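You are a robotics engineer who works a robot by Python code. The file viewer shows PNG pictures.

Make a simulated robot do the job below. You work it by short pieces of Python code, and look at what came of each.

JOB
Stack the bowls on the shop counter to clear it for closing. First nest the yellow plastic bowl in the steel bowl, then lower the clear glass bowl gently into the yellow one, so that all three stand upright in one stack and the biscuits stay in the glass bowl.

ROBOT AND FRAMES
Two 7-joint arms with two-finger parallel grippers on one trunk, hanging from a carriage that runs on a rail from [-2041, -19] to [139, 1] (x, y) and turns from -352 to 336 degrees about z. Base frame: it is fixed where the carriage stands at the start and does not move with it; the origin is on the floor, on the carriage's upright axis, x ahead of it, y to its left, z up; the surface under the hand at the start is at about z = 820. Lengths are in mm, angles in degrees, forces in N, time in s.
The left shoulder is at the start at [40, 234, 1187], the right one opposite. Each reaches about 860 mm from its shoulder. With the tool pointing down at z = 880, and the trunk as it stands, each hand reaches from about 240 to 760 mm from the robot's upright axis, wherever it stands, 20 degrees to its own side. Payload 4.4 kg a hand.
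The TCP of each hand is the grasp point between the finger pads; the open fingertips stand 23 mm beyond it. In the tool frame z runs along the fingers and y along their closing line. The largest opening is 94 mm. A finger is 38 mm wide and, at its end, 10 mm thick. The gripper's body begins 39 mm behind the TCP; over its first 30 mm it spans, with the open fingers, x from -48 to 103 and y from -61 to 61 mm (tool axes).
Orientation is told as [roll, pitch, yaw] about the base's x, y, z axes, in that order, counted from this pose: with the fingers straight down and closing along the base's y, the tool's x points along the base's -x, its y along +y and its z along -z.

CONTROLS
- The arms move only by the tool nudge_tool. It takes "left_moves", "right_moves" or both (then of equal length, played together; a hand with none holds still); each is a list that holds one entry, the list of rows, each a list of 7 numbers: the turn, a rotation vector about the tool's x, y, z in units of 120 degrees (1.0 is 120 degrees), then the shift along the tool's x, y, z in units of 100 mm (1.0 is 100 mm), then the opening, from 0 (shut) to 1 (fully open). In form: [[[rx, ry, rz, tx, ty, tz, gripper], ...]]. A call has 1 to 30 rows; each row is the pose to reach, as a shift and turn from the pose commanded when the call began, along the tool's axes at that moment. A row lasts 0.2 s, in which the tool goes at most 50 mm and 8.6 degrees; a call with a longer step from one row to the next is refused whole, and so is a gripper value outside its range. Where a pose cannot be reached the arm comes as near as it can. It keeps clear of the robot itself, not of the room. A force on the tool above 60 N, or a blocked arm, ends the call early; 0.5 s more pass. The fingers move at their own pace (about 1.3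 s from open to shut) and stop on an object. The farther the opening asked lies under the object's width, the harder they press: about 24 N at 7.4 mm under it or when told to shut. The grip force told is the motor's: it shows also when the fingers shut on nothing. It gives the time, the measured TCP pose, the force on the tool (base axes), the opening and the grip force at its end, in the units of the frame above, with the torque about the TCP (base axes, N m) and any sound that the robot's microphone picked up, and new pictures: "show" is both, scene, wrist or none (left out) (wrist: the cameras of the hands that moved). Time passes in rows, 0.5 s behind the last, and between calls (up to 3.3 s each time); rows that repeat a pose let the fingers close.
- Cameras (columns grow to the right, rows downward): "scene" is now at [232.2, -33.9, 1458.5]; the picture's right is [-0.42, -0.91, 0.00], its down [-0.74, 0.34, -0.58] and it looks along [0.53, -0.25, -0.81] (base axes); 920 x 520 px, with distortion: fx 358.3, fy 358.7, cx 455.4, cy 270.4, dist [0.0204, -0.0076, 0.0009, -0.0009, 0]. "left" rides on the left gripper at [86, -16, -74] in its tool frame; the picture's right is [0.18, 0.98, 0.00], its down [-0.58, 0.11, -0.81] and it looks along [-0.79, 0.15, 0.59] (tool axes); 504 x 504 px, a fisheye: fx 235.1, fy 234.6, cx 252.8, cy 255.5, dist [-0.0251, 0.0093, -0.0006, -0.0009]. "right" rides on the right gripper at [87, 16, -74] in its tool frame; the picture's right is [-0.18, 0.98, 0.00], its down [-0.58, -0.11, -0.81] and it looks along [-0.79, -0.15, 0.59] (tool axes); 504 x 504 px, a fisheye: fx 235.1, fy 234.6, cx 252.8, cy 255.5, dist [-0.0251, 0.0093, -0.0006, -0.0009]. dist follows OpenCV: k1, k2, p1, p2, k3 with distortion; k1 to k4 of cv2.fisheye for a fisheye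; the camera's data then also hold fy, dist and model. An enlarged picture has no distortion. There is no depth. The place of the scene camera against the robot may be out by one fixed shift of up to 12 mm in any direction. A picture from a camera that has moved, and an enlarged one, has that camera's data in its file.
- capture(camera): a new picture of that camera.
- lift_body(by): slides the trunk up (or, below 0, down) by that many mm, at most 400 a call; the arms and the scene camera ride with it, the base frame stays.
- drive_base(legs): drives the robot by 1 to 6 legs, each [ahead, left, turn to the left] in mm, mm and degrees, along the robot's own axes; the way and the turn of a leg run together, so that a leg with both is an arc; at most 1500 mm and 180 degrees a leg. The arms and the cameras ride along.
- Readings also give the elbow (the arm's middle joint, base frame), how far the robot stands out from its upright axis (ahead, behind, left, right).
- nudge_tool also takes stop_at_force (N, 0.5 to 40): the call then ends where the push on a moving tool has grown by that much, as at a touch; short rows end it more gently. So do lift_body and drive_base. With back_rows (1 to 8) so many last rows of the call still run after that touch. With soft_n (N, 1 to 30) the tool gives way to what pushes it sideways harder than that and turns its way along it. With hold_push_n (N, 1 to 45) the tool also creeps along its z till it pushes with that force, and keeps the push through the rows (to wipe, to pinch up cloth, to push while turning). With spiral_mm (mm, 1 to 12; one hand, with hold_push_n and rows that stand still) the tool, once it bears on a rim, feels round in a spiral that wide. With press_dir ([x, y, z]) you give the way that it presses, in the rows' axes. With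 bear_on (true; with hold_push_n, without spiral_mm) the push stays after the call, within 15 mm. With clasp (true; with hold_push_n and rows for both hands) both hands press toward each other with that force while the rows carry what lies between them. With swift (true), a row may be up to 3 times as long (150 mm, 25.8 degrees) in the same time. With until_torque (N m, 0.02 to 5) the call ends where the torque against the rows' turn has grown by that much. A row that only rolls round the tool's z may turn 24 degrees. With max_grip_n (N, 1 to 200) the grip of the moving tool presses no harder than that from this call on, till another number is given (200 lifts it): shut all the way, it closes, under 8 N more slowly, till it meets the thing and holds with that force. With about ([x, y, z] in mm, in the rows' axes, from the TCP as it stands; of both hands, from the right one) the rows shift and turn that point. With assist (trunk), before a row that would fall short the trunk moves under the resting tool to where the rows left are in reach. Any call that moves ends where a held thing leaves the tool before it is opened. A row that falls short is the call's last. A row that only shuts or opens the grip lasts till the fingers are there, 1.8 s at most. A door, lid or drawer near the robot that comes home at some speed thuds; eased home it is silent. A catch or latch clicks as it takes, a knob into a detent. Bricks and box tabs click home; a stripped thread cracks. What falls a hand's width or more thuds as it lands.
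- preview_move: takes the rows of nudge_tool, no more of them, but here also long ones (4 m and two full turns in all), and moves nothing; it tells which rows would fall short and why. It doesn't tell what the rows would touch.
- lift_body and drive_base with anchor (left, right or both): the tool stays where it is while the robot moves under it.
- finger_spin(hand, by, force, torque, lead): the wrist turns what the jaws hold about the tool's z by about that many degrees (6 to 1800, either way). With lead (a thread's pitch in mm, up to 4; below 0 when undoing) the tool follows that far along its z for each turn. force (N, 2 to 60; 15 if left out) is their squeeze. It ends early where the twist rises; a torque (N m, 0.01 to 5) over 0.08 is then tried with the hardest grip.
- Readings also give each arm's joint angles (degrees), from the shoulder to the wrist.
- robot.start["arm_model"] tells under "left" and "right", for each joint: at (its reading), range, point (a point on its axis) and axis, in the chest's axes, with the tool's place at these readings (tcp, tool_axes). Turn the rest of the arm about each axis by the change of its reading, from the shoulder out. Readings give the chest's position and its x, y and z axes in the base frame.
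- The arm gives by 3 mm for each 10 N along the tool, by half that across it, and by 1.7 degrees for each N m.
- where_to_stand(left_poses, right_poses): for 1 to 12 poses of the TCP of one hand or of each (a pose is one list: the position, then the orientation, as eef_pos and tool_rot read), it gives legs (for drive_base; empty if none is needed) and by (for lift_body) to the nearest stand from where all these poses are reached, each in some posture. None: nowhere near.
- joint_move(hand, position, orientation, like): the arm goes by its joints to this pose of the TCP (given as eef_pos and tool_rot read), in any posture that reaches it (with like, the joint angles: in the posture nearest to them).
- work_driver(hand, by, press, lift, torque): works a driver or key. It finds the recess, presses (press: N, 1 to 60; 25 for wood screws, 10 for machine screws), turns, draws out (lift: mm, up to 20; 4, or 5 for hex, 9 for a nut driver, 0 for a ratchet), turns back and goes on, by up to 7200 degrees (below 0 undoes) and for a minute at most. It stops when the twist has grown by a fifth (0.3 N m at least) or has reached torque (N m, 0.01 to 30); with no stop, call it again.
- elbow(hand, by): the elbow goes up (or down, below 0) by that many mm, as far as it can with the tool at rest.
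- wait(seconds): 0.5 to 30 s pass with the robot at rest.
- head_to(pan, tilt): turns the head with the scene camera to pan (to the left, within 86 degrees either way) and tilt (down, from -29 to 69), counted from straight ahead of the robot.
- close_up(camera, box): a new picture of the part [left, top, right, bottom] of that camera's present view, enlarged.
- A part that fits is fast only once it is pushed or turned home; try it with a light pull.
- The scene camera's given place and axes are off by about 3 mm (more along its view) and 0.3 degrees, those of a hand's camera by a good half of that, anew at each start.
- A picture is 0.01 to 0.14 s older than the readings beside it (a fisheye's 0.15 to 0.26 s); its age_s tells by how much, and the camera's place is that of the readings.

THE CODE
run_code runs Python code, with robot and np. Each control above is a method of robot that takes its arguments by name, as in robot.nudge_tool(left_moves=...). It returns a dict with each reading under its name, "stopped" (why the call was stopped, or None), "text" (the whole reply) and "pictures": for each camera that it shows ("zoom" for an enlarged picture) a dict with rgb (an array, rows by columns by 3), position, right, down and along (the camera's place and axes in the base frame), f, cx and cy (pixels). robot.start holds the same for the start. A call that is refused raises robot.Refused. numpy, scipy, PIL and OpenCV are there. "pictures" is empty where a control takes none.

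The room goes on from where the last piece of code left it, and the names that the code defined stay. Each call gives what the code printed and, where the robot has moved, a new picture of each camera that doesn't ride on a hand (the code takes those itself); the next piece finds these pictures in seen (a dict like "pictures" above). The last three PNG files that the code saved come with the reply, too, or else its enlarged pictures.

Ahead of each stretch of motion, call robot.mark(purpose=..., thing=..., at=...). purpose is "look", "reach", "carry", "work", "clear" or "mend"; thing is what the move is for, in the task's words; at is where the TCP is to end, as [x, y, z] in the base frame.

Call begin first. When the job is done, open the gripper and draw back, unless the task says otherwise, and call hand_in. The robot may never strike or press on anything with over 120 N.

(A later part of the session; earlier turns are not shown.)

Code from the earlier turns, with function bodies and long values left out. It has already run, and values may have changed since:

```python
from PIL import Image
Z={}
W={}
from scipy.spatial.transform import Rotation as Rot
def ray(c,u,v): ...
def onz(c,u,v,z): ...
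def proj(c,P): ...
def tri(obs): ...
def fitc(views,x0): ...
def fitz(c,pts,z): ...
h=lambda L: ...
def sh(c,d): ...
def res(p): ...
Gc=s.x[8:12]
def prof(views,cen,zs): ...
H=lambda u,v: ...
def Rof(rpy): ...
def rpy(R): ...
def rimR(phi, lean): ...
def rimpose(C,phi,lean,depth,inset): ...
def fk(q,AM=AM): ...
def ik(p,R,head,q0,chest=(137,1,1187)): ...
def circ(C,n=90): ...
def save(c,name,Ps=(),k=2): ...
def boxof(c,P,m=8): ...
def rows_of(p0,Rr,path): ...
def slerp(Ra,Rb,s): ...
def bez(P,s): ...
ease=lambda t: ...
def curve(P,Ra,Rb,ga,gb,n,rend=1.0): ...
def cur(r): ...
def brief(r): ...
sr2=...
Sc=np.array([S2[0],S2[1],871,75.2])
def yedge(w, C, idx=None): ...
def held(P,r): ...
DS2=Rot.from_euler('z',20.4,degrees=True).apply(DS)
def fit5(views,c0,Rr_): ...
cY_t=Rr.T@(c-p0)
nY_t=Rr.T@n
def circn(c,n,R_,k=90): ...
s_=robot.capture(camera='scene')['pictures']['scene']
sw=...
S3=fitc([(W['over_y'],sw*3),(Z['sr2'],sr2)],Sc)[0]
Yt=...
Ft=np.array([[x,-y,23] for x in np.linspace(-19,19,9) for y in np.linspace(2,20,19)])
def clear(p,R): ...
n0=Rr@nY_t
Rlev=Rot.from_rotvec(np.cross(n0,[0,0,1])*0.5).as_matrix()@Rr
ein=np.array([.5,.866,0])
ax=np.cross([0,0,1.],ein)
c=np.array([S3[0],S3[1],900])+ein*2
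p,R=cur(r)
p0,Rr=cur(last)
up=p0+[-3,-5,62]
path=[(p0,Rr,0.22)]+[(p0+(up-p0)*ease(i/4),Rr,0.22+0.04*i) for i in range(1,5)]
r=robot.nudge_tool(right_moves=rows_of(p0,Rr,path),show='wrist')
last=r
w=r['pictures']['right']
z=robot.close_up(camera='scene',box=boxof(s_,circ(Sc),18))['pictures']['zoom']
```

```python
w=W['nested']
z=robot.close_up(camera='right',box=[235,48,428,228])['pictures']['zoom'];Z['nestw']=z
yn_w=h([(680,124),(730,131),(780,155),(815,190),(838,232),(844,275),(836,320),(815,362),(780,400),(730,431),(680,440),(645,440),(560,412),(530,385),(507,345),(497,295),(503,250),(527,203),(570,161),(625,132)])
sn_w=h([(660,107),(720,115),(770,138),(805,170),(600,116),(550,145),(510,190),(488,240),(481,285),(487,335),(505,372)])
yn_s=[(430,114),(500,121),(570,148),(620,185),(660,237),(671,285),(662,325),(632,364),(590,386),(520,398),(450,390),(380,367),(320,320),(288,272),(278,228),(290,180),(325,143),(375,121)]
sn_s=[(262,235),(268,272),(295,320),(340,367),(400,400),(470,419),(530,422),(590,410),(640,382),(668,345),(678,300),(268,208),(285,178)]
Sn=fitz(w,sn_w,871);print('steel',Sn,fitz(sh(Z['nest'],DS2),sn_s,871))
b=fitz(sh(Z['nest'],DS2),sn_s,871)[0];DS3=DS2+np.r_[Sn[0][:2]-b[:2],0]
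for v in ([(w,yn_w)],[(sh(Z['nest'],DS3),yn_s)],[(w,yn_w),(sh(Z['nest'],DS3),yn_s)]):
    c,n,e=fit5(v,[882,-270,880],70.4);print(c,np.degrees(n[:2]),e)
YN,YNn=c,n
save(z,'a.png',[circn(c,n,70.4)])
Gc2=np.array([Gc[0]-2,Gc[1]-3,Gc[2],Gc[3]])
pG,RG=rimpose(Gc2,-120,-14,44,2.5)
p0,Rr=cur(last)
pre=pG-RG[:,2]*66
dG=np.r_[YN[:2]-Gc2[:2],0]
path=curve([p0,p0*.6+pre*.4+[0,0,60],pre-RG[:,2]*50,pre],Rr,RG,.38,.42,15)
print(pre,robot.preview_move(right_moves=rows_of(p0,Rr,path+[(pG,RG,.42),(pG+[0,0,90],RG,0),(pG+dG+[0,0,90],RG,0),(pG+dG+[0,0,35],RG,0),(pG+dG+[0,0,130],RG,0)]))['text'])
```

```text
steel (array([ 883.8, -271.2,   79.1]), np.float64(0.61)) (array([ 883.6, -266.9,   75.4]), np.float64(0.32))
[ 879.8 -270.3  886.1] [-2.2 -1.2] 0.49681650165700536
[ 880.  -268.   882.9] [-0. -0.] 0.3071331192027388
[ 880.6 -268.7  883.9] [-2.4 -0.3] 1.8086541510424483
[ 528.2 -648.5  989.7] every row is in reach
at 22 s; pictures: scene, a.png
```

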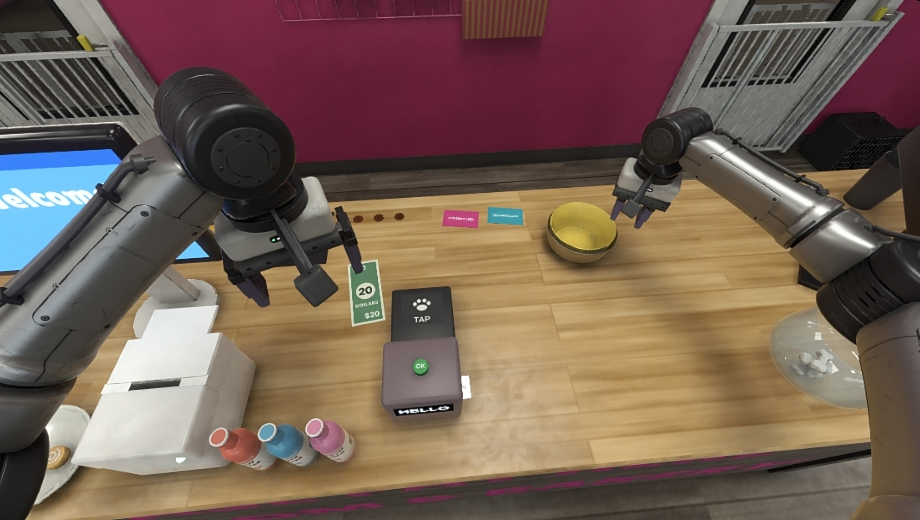

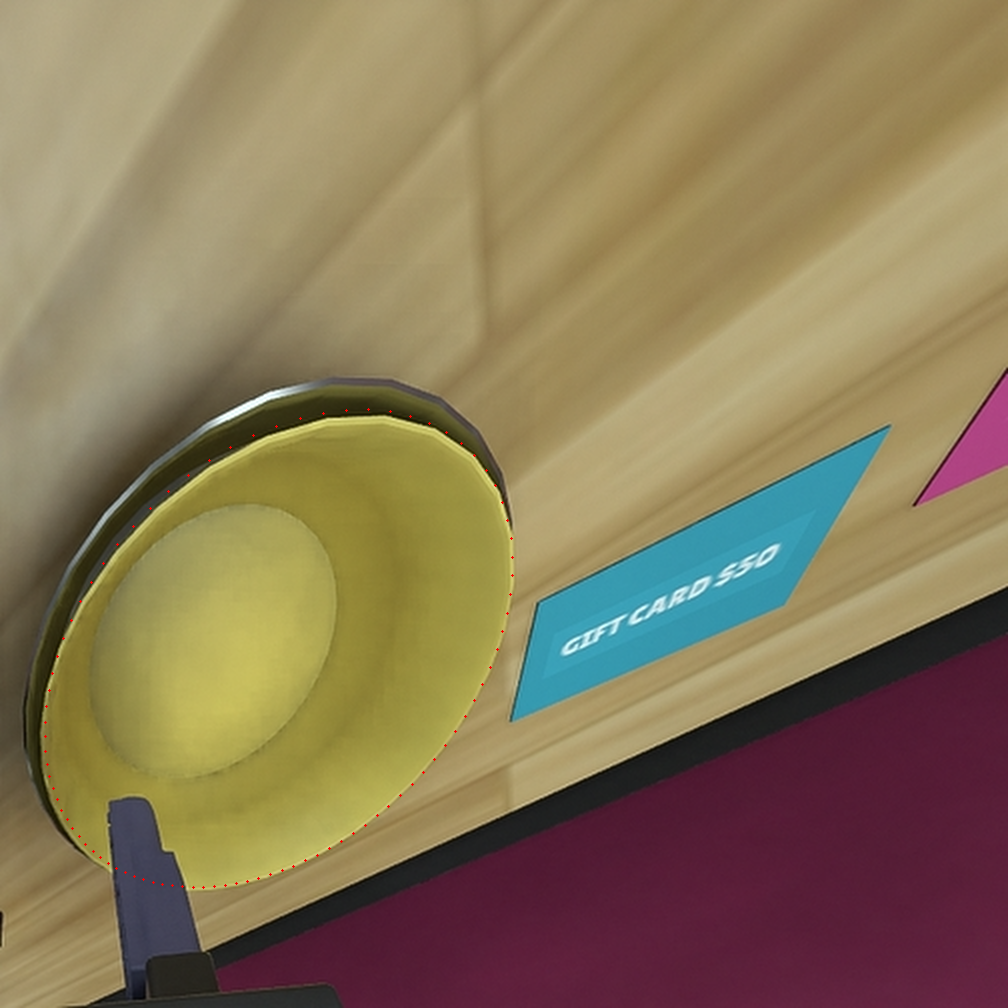

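```python
YN=np.array([879.8,-269,881.5])
robot.mark(purpose='reach',thing='clear glass bowl',at=[float(x) for x in pG.round()])
r=robot.nudge_tool(right_moves=rows_of(p0,Rr,path),show='wrist');last=r;brief(r);print(pre)
w=r['pictures']['right'];W['pre_g']=w
save(w,'a.png',[circ(Gc2,40),circ([Gc2[0],Gc2[1],820,46],30)]);save(w,'b.png')
```

```text
stopped None
time_s 25.8
right_eef_pos [528.2, -648.2, 990.8]
right_tool_rot [-13.9, 0.1, -29.8]
right_ft_force [0.6, 0.7, -0.1]
right_moment [-0.01, -0.02, -0.02]
right_grip_width 38.7
right_grasp_force 0.1
right_joint angles [58.9, 119.3, -84.4, 98.1, 89.8, -73.6, 31.7]
right_elbow [248.3, -570.5, 1273.1]
chest position [134.2, 1.2, 1187.7]
[ 528.2 -648.5  989.7]
at 26 s; pictures: scene, a.png, b.png
```

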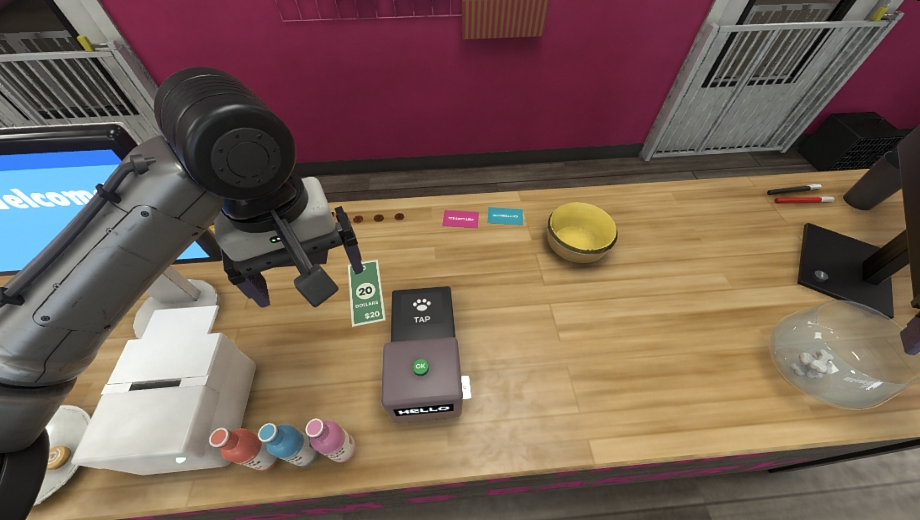

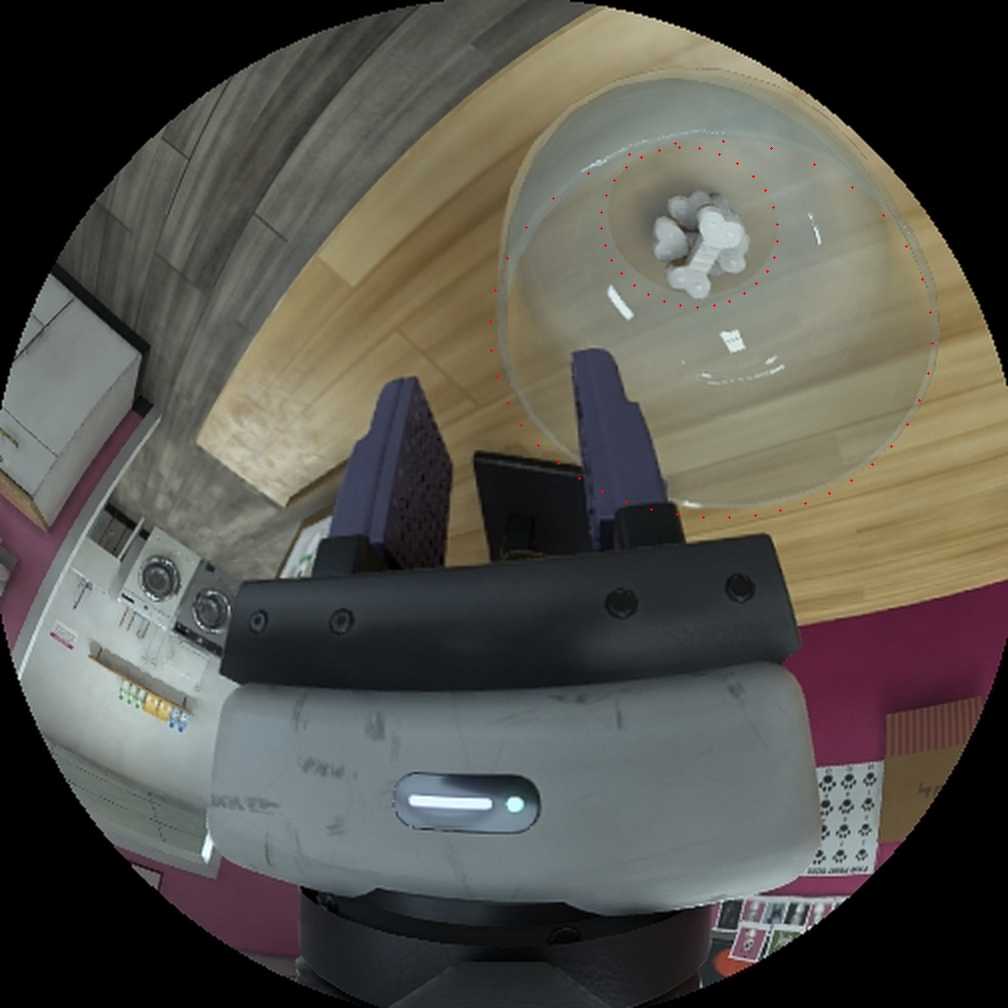

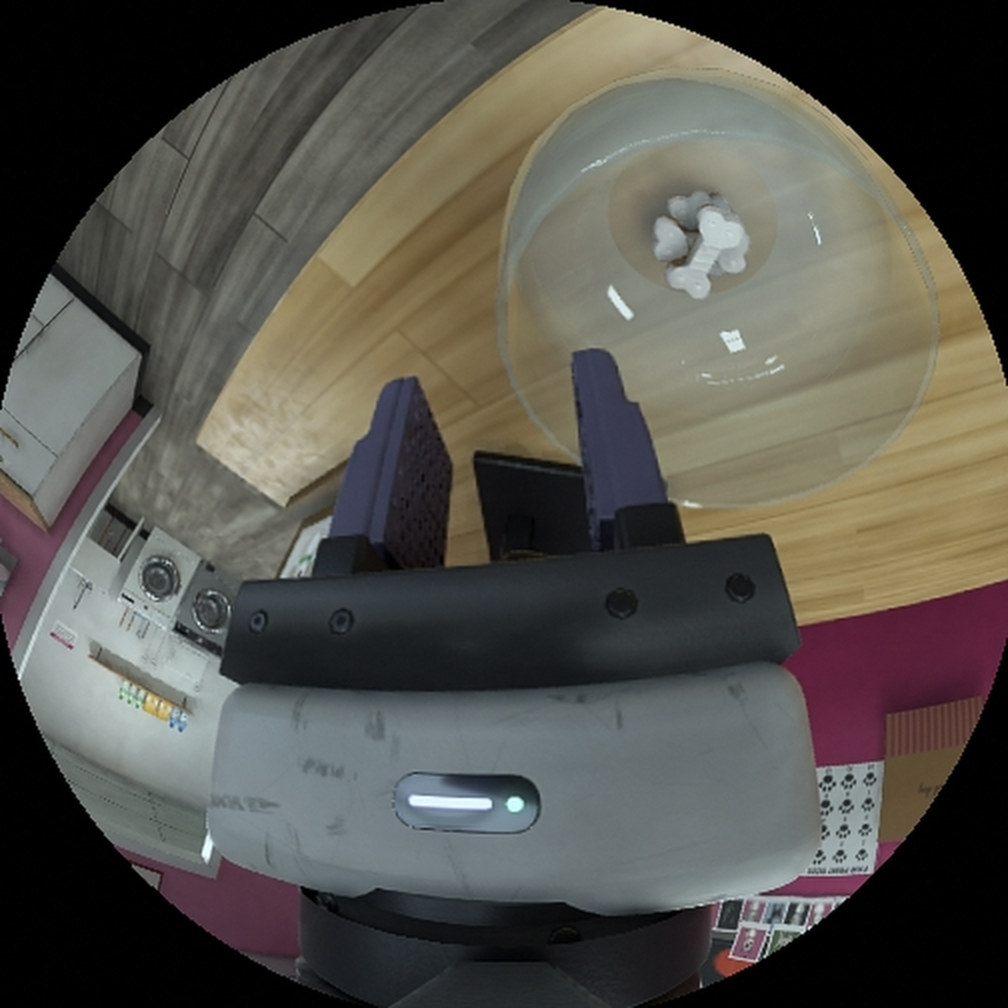

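```python
gw=h([(500,290),(498,330),(505,370),(525,410),(555,447),(575,463),(690,507),(740,509),(790,502),(840,480),(885,445),(918,400),(936,350),(939,305),(928,262),(905,225),(870,188),(820,152),(770,135),(710,129),(660,136),(615,153),(580,172),(545,205),(518,243)])
w=W['pre_g']
for z in [942,944,946,948]:print(z,fitz(w,gw,z))
print(fit5([(w,gw)],Gc2[:3],69.3))
gfl=h([(609,205),(615,175),(640,150),(615,245),(640,278),(670,294),(740,291),(768,262),(777,220),(768,185),(745,160)])
print('floor',fitz(w,gfl,820))
z=robot.close_up(camera='scene',box=[760,290,920,420])['pictures']['zoom'];Z['g2']=z;save(z,'a.png',[],1)
Image.fromarray(W['grip_y']['rgb'][310:400,0:90]).resize((900,900),Image.LANCZOS).save('b.png')
z=robot.close_up(camera='right',box=[220,70,330,250])['pictures']['zoom'];Z['gw2']=z;save(z,'c.png')
```

```text
942 (array([ 556.1, -597.4,   70.1]), np.float64(0.55))
944 (array([ 554.6, -597. ,   68.9]), np.float64(0.54))
946 (array([ 553.2, -596.6,   67.6]), np.float64(0.53))
948 (array([ 551.7, -596.3,   66.4]), np.float64(0.52))
(array([ 555.3, -596.6,  943.3]), array([0., 0., 1.]), np.float64(0.46481199286644415))
floor (array([ 552.8, -596.4,   44.8]), np.float64(0.94))
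at 26 s; pictures: a.png, b.png, c.png
```

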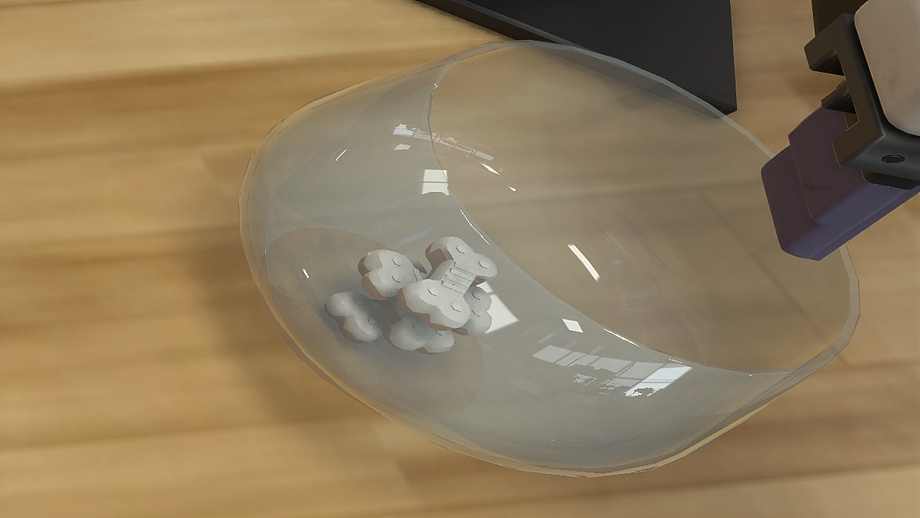

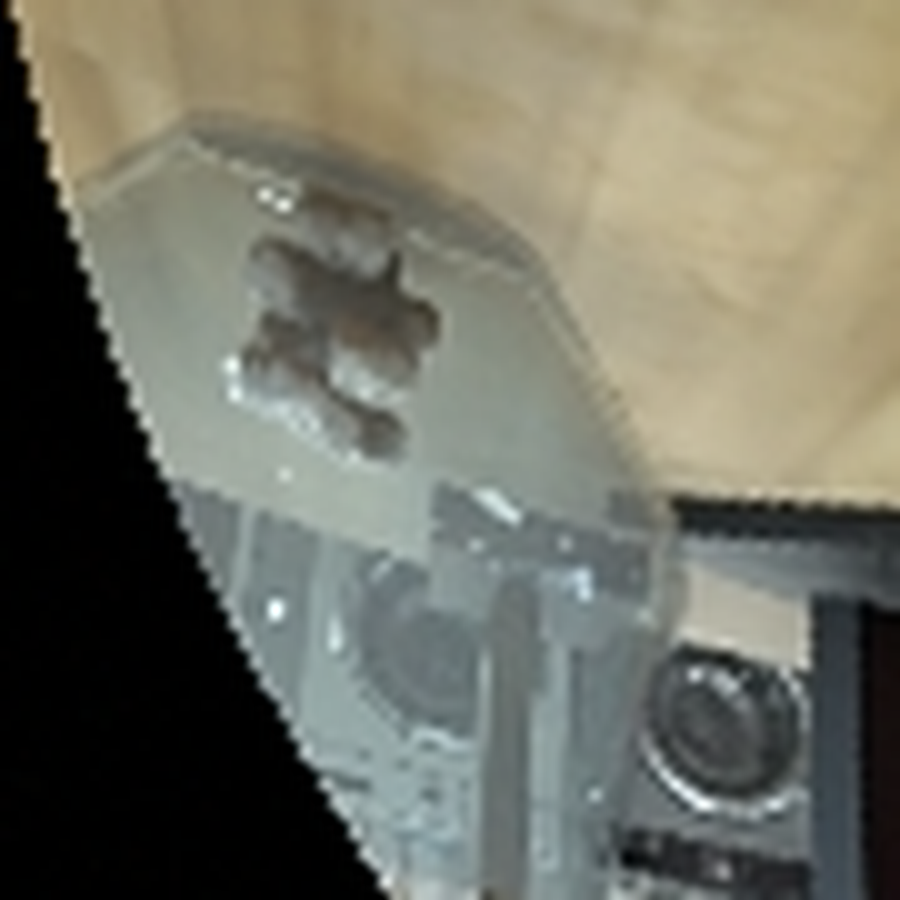

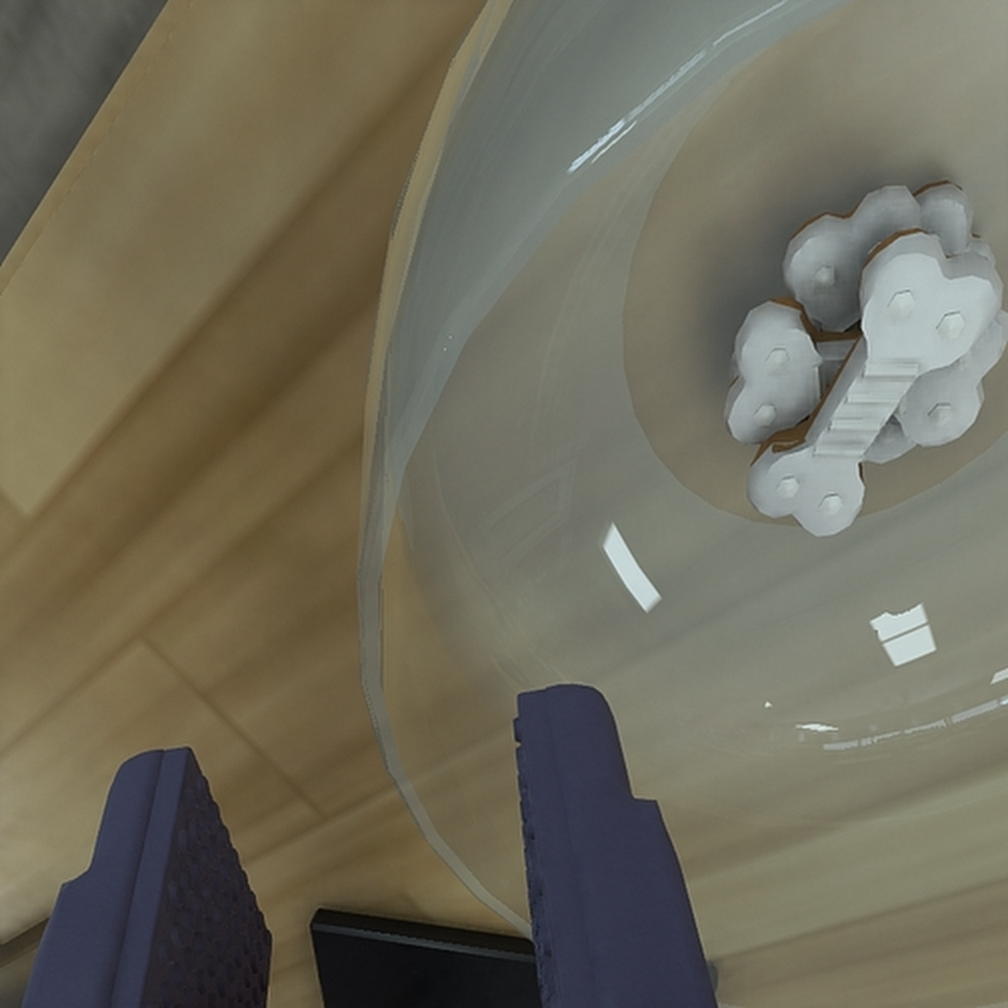

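```python
Gc2=np.array([554.7,-596.8,944,69.0])
pG,RG=rimpose(Gc2,-120,-13.5,46,2.1)
p0,Rr=cur(last)
path=[(p0+(pG-p0)*ease(i/6),slerp(Rr,RG,i/6),0.41-0.03*i) for i in range(1,7)]+[(pG,RG,0),(pG,RG,0)]
r=robot.nudge_tool(right_moves=rows_of(p0,Rr,path),show='wrist');last=r;brief(r);print(pG)
w=r['pictures']['right'];W['grip_g']=w;save(w,'a.png',[circ(Gc2,40),circ([Gc2[0],Gc2[1],820,45],30)])
PG0,RG0=cur(r)
```

```text
stopped None
time_s 28.2
right_eef_pos [518.5, -659.8, 922.0]
right_tool_rot [-12.8, 0.1, -29.9]
right_ft_force [-1.9, 0.6, 1.6]
right_moment [0.43, -0.14, 0.18]
right_grip_width 8.8
right_grasp_force 24.1
right_joint angles [58.7, 115.7, -95.0, 94.8, 89.3, -62.2, 31.8]
right_elbow [266.9, -574.2, 1255.8]
chest position [133.9, 1.1, 1187.7]
left_mean force: [0.14, 0.1, -0.18]
right_mean force: [-1.58, 1.17, 1.62]
[ 518.6 -659.4  921.6]
at 28 s; pictures: scene, a.png
```

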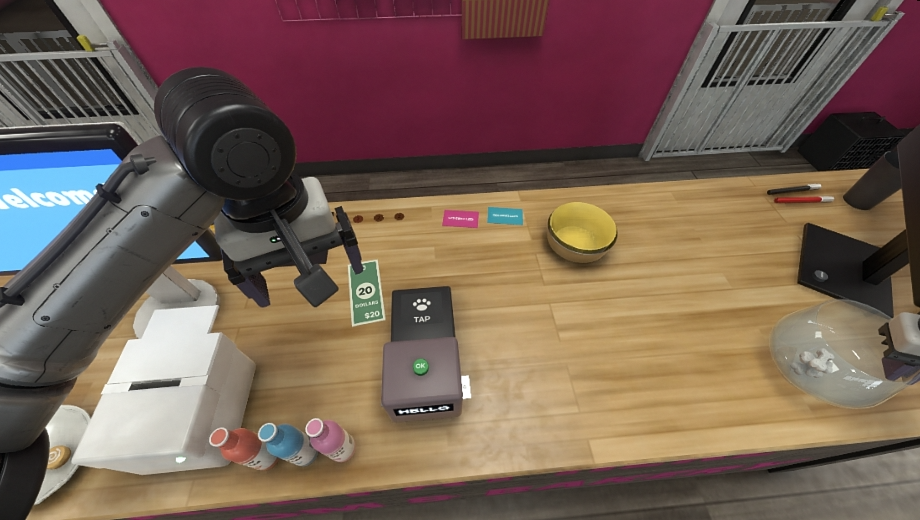

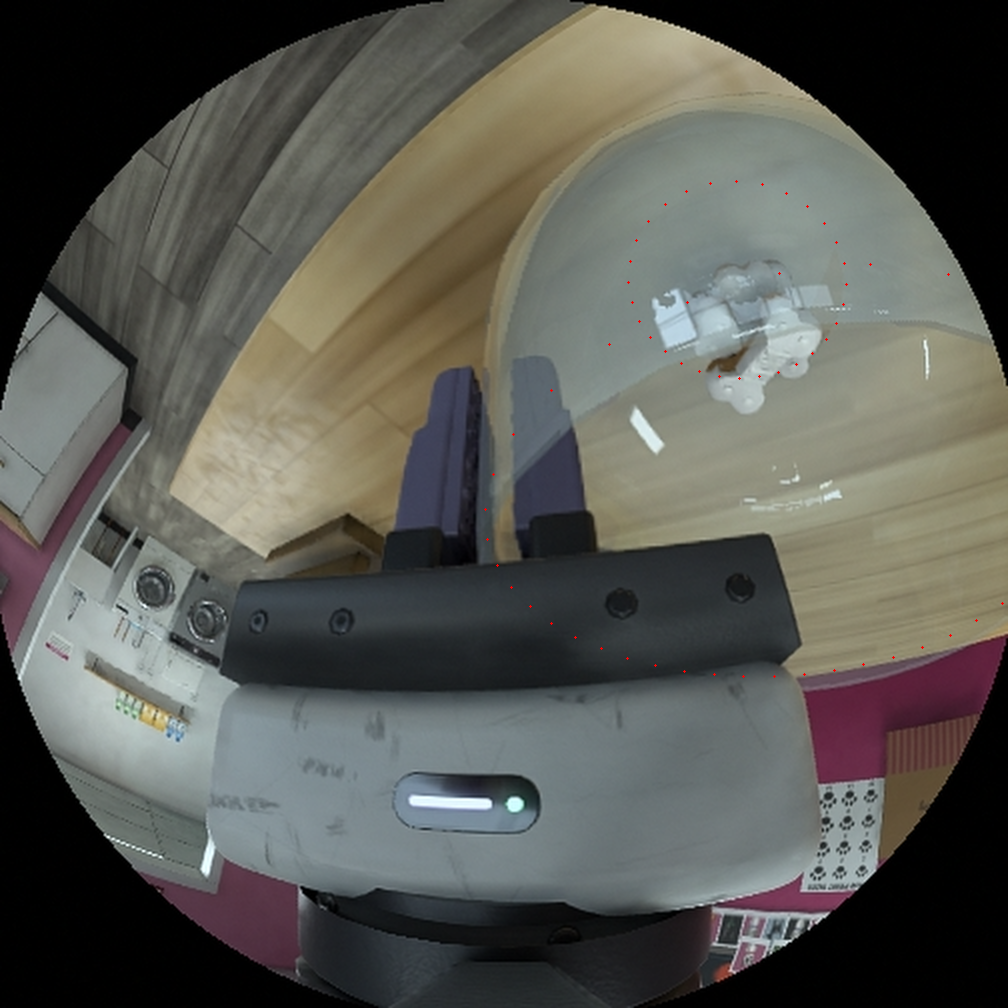

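```python
z=robot.close_up(camera='scene',box=[760,290,920,420])['pictures']['zoom'];Z['g3']=z;save(z,'a.png',[],1)
p0,Rr=cur(last)
dG=np.r_[YN[:2]-Gc2[:2],0]
robot.mark(purpose='carry',thing='clear glass bowl',at=[float(x) for x in (p0+dG+[0,0,37]).round()])
R1=Rot.from_rotvec(-ax*np.radians(2.5)).as_matrix()@Rr
path=[(p0+np.array([0,0,25])*ease(i/7),slerp(Rr,R1,ease(i/7)),0) for i in range(1,8)]
r=robot.nudge_tool(right_moves=rows_of(p0,Rr,path),show='wrist');last=r;brief(r)
w=r['pictures']['right'];W['lift_g']=w;save(w,'b.png',[held(circ(Gc2,40),r),held(circ([Gc2[0],Gc2[1],820,45],30),r)])
z=robot.close_up(camera='scene',box=[760,290,920,420])['pictures']['zoom'];Z['g4']=z;save(z,'c.png',[],1)
```

```text
stopped None
time_s 30.1
right_eef_pos [519.9, -657.4, 946.6]
right_tool_rot [-11.3, -0.1, -30.5]
right_ft_force [0.5, -0.3, -4.6]
right_moment [-0.3, 0.14, 0.03]
right_grip_width 8.8
right_grasp_force 23.6
right_joint angles [60.3, 118.0, -92.3, 95.7, 90.8, -65.6, 30.2]
right_elbow [252.5, -572.9, 1262.3]
chest position [133.8, 1.5, 1187.6]
at 30 s; pictures: scene, a.png, b.png, c.png
```

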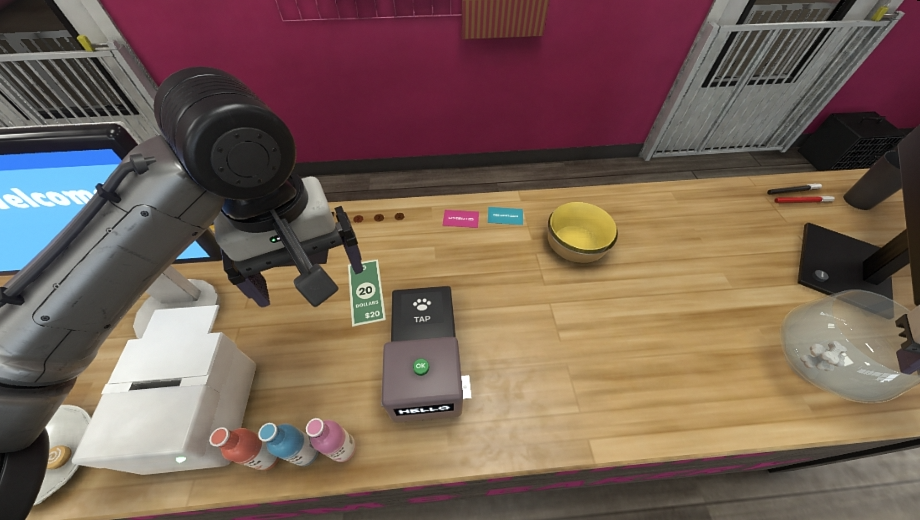

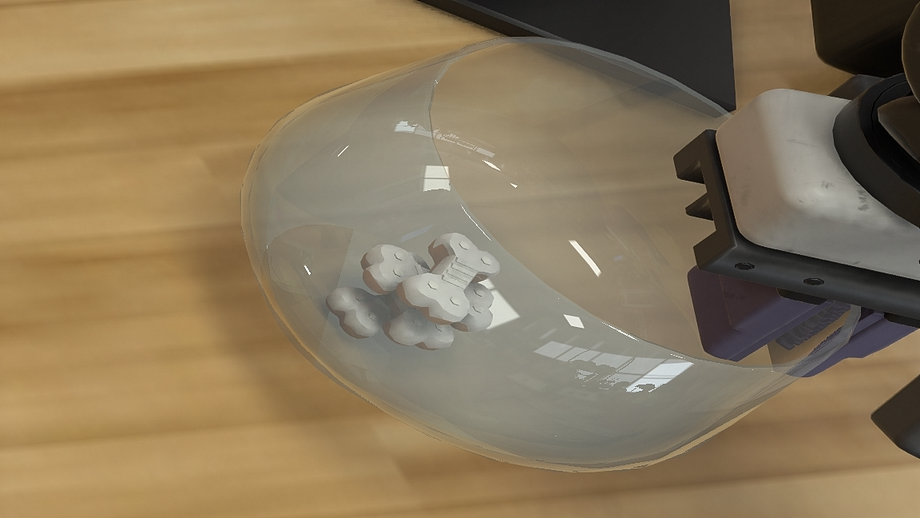

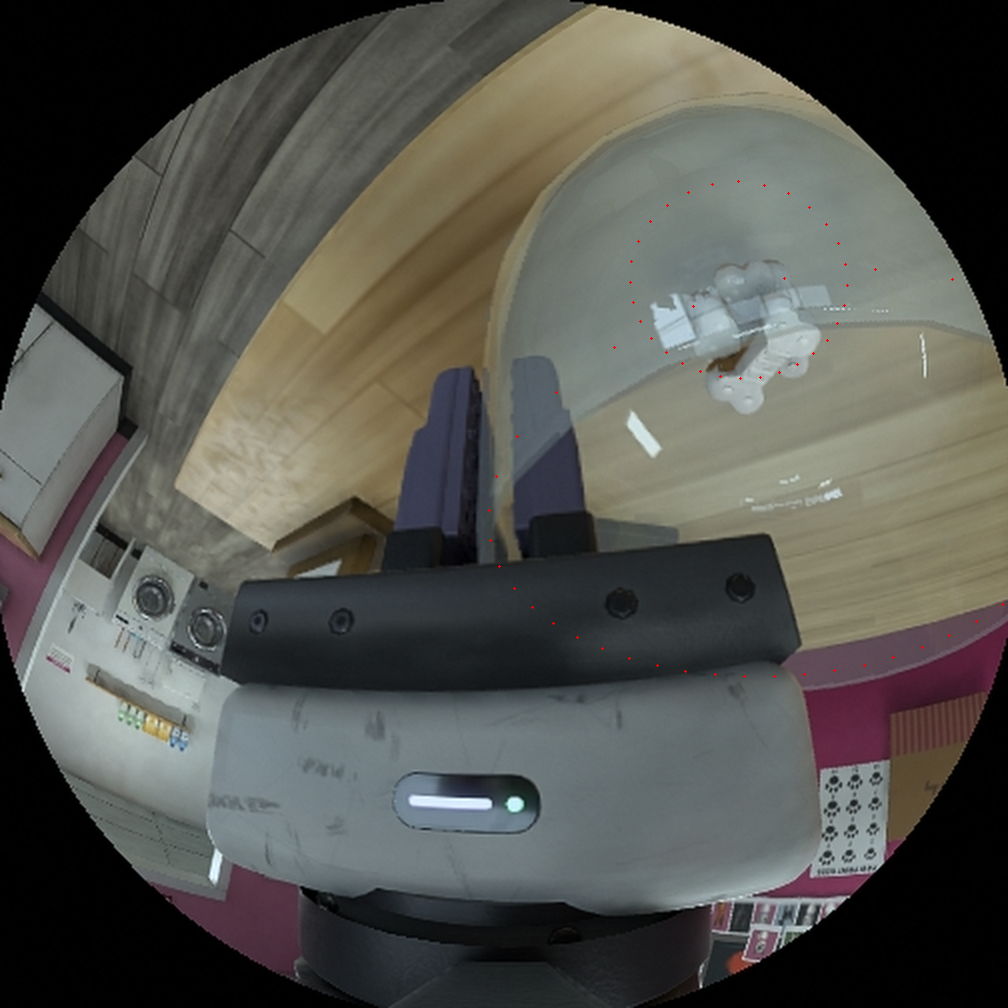

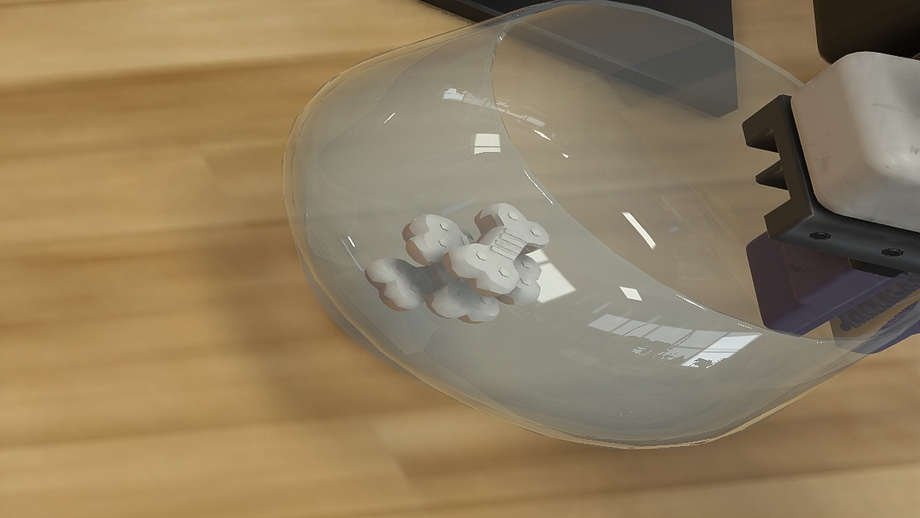

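```python
p0,Rr=cur(last)
cG_t=RG0.T@(np.array([Gc2[0]+1.8,Gc2[1]-1.0,944.5])-PG0);nG_t=RG0.T@np.array([0,0,1.])
R1=Rot.from_rotvec(-ax*np.radians(0.7)).as_matrix()@RG0
end=np.array([YN[0],YN[1],YN[2]+127+14])-R1@cG_t
dd=end-p0
path=curve([p0,p0+dd*[.12,.12,0]+[0,0,65],p0+dd*[.65,.65,0]+[0,0,80],end],Rr,R1,0,0,20)
print(np.array([np.r_[np.linalg.norm((p-end)[:2]),p[2]-end[2]+14] for p,_,_ in path]).T)
r=robot.nudge_tool(right_moves=rows_of(p0,Rr,path),show='wrist');last=r;brief(r);print(end)
p,R=cur(r);w=r['pictures']['right'];W['over_g']=w
gc=p+R@cG_t;gn=R@nG_t
save(w,'a.png',[circn(gc,gn,66.5,40),circ([*YN,70.4],60)])
s_=robot.capture(camera='scene')['pictures']['scene']
z=robot.close_up(camera='scene',box=boxof(s_,np.r_[circ([Sc[0],Sc[1],820,70]),circn(gc,gn,75)],8))['pictures']['zoom'];Z['og']=z;save(z,'b.png',[],2)
wl=robot.capture(camera='left')['pictures']['left']
z=robot.close_up(camera='left',box=boxof(wl,np.r_[circ([Sc[0],Sc[1],820,70]),circn(gc,gn,85)],4))['pictures']['zoom'];Z['ogl']=z;save(z,'c.png',[],2)
```

```text
[[456.4 449.2 436.6 418.5 395.5 368.4 338.  305.3 270.9 235.6 200.3 165.7
  132.5 101.5  73.3  48.7  28.4  13.1   3.4   0. ]
 [-36.  -29.3 -20.4 -10.9  -1.9   6.   12.7  18.1  22.2  25.   26.6  27.1
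   26.6  25.2  23.2  20.8  18.3  16.1  14.6  14. ]]
stopped None
time_s 34.3
right_eef_pos [841.8, -331.1, 1001.2]
right_tool_rot [-11.8, 0.0, -30.0]
right_ft_force [0.0, 0.4, -4.7]
right_moment [-0.3, 0.19, 0.03]
right_grip_width 8.8
right_grasp_force 24.4
right_joint angles [71.0, 59.6, -63.0, 68.9, 70.8, -105.9, 55.5]
right_elbow [556.3, -419.2, 1130.1]
chest position [133.7, 1.4, 1187.7]
[ 841.9 -330.8  999.1]
at 34 s; pictures: scene, a.png, b.png, c.png
```

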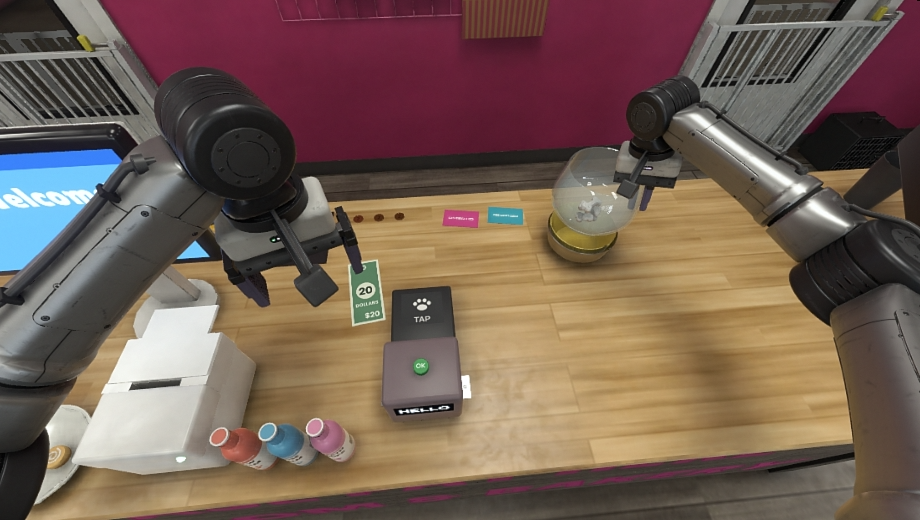

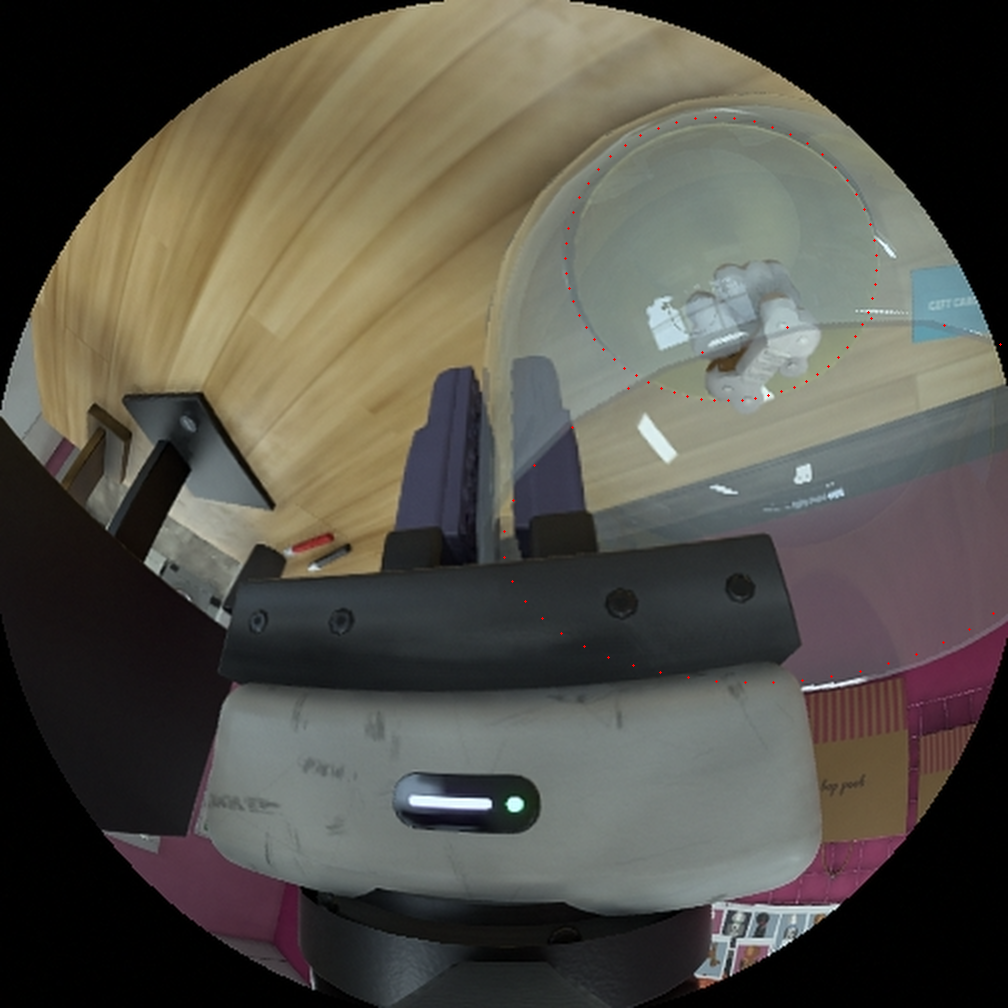

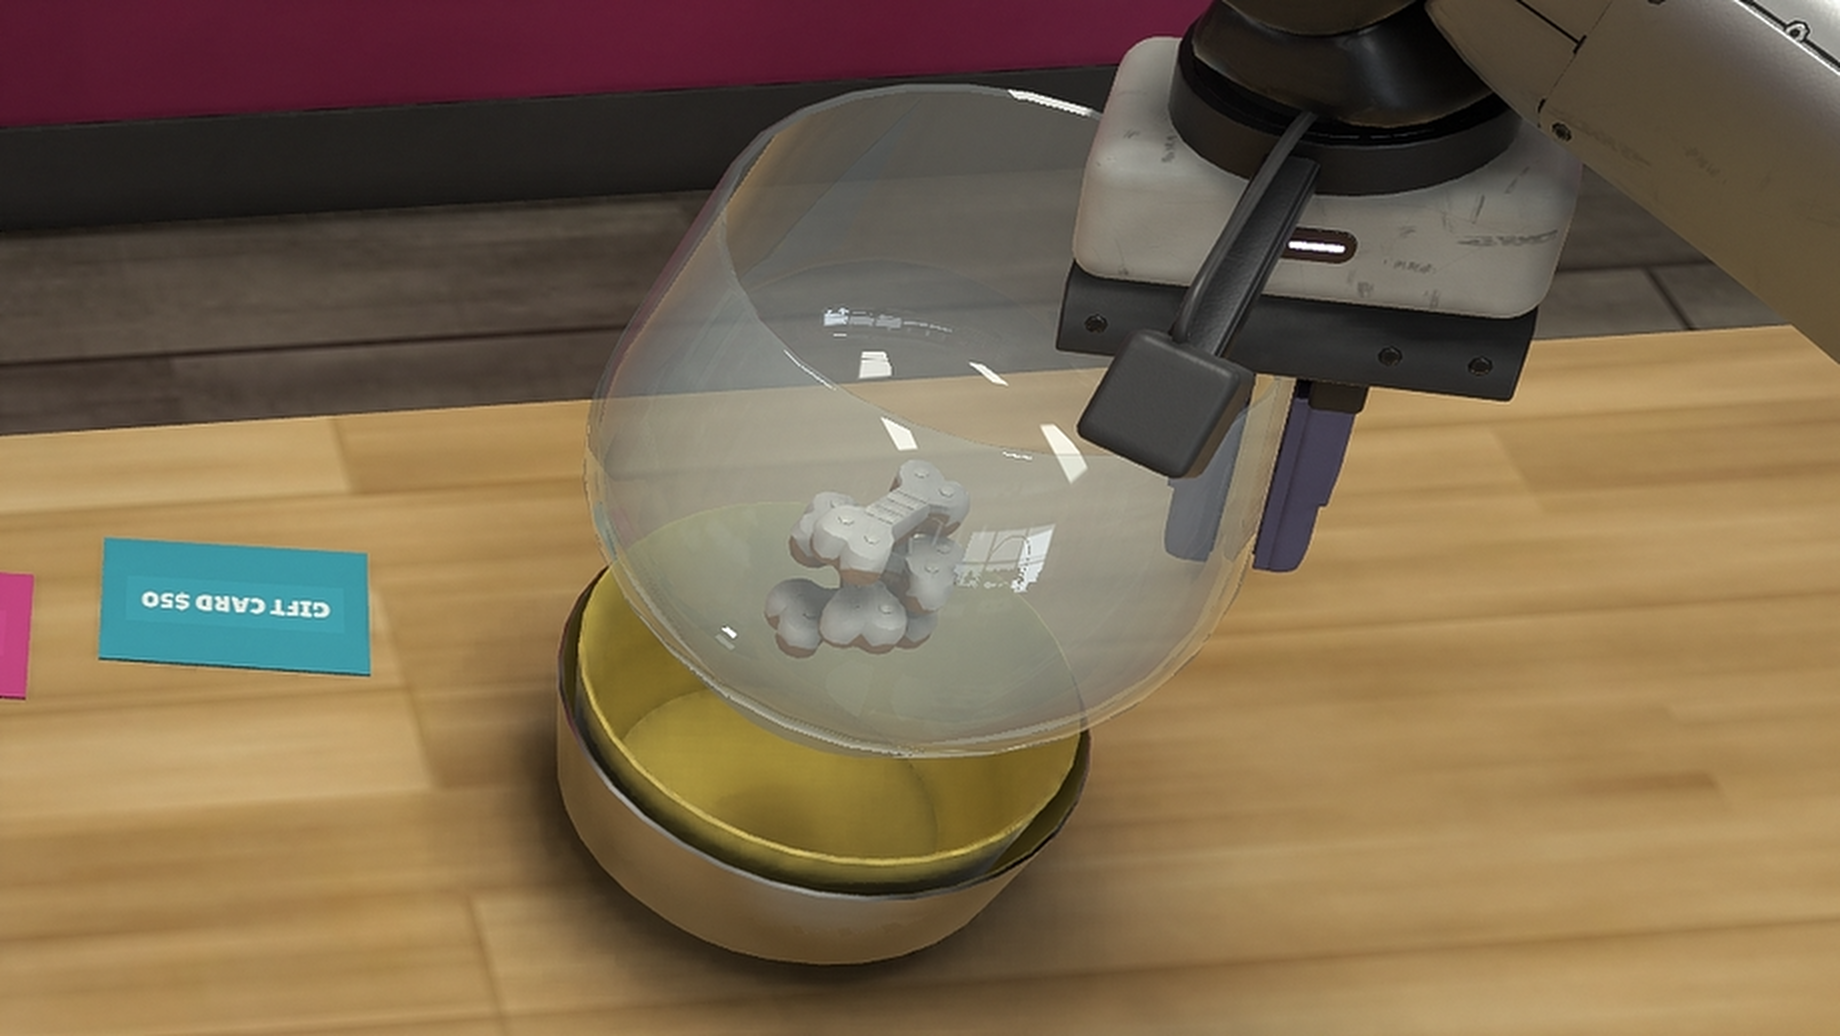

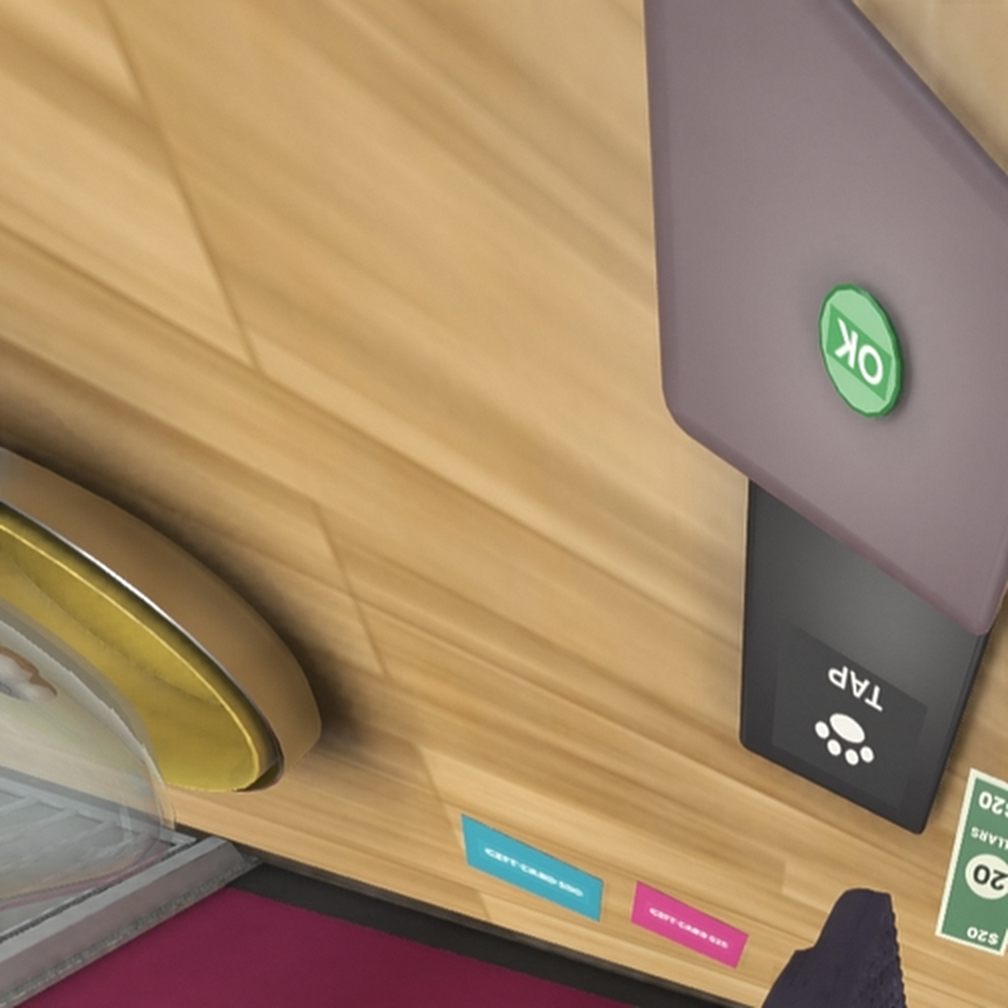

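```python
gi=h([(724,225),(730,195),(770,140),(830,108),(890,95),(950,93),(1010,99),(1070,113),(735,275),(765,325),(810,370),(870,408),(940,436),(1010,452),(1080,456)])
giw=h([(560,430),(600,402),(650,372),(700,351),(830,324),(880,322),(930,324),(980,338),(810,685),(870,676),(930,656),(985,629)])
DS4=DS2+np.r_[S3[:2]-b[:2],0]
p,R=cur(last);print('model',p+R@cG_t,np.degrees((R@nG_t)[:2]))
for v in ([(sh(Z['og'],DS4),gi)],[(W['over_g'],giw)],[(sh(Z['og'],DS4),gi),(W['over_g'],giw)]):
    c,n,e=fit5(v,p+R@cG_t,66.5);print(c,np.degrees(n[:2]),e,'seat ring',c-n*100)
yo=h([(578,640),(590,595),(640,538),(700,511),(770,502),(1020,595),(1065,655),(1083,715),(1070,775),(1030,820),(960,856),(880,866),(800,856),(720,827),(650,780),(600,720)])
print(fit5([(sh(Z['og'],DS4),yo)],YN,70.4),fitz(sh(Z['og'],DS4),yo,881.5))
im=W['over_g']['rgb'][40:220,270:450].astype(float);im=np.clip((im-100)*3.2,0,255).astype(np.uint8)
Image.fromarray(im).resize((900,900),Image.LANCZOS).save('a.png')
```

```text
model [ 879.7 -269.5 1025. ] [-0.6 -0.8]
[ 880.  -268.8 1026.4] [-1.1 -0.7] 0.1693385351293983 seat ring [ 881.9 -267.6  926.4]
[ 878.6 -270.3 1026.8] [-1.1 -1.8] 0.3159825520726064 seat ring [ 880.5 -267.1  926.9]
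[ 879.4 -268.7 1026.6] [-1.3 -1.2] 0.4900330322651425 seat ring [ 881.6 -266.6  926.6]
(array([ 877.2, -267. ,  883.9]), array([ 0., -0.,  1.]), np.float64(0.1798601756790879)) (array([ 879.4, -268.3,   70.5]), np.float64(0.23))
at 34 s; pictures: a.png
```

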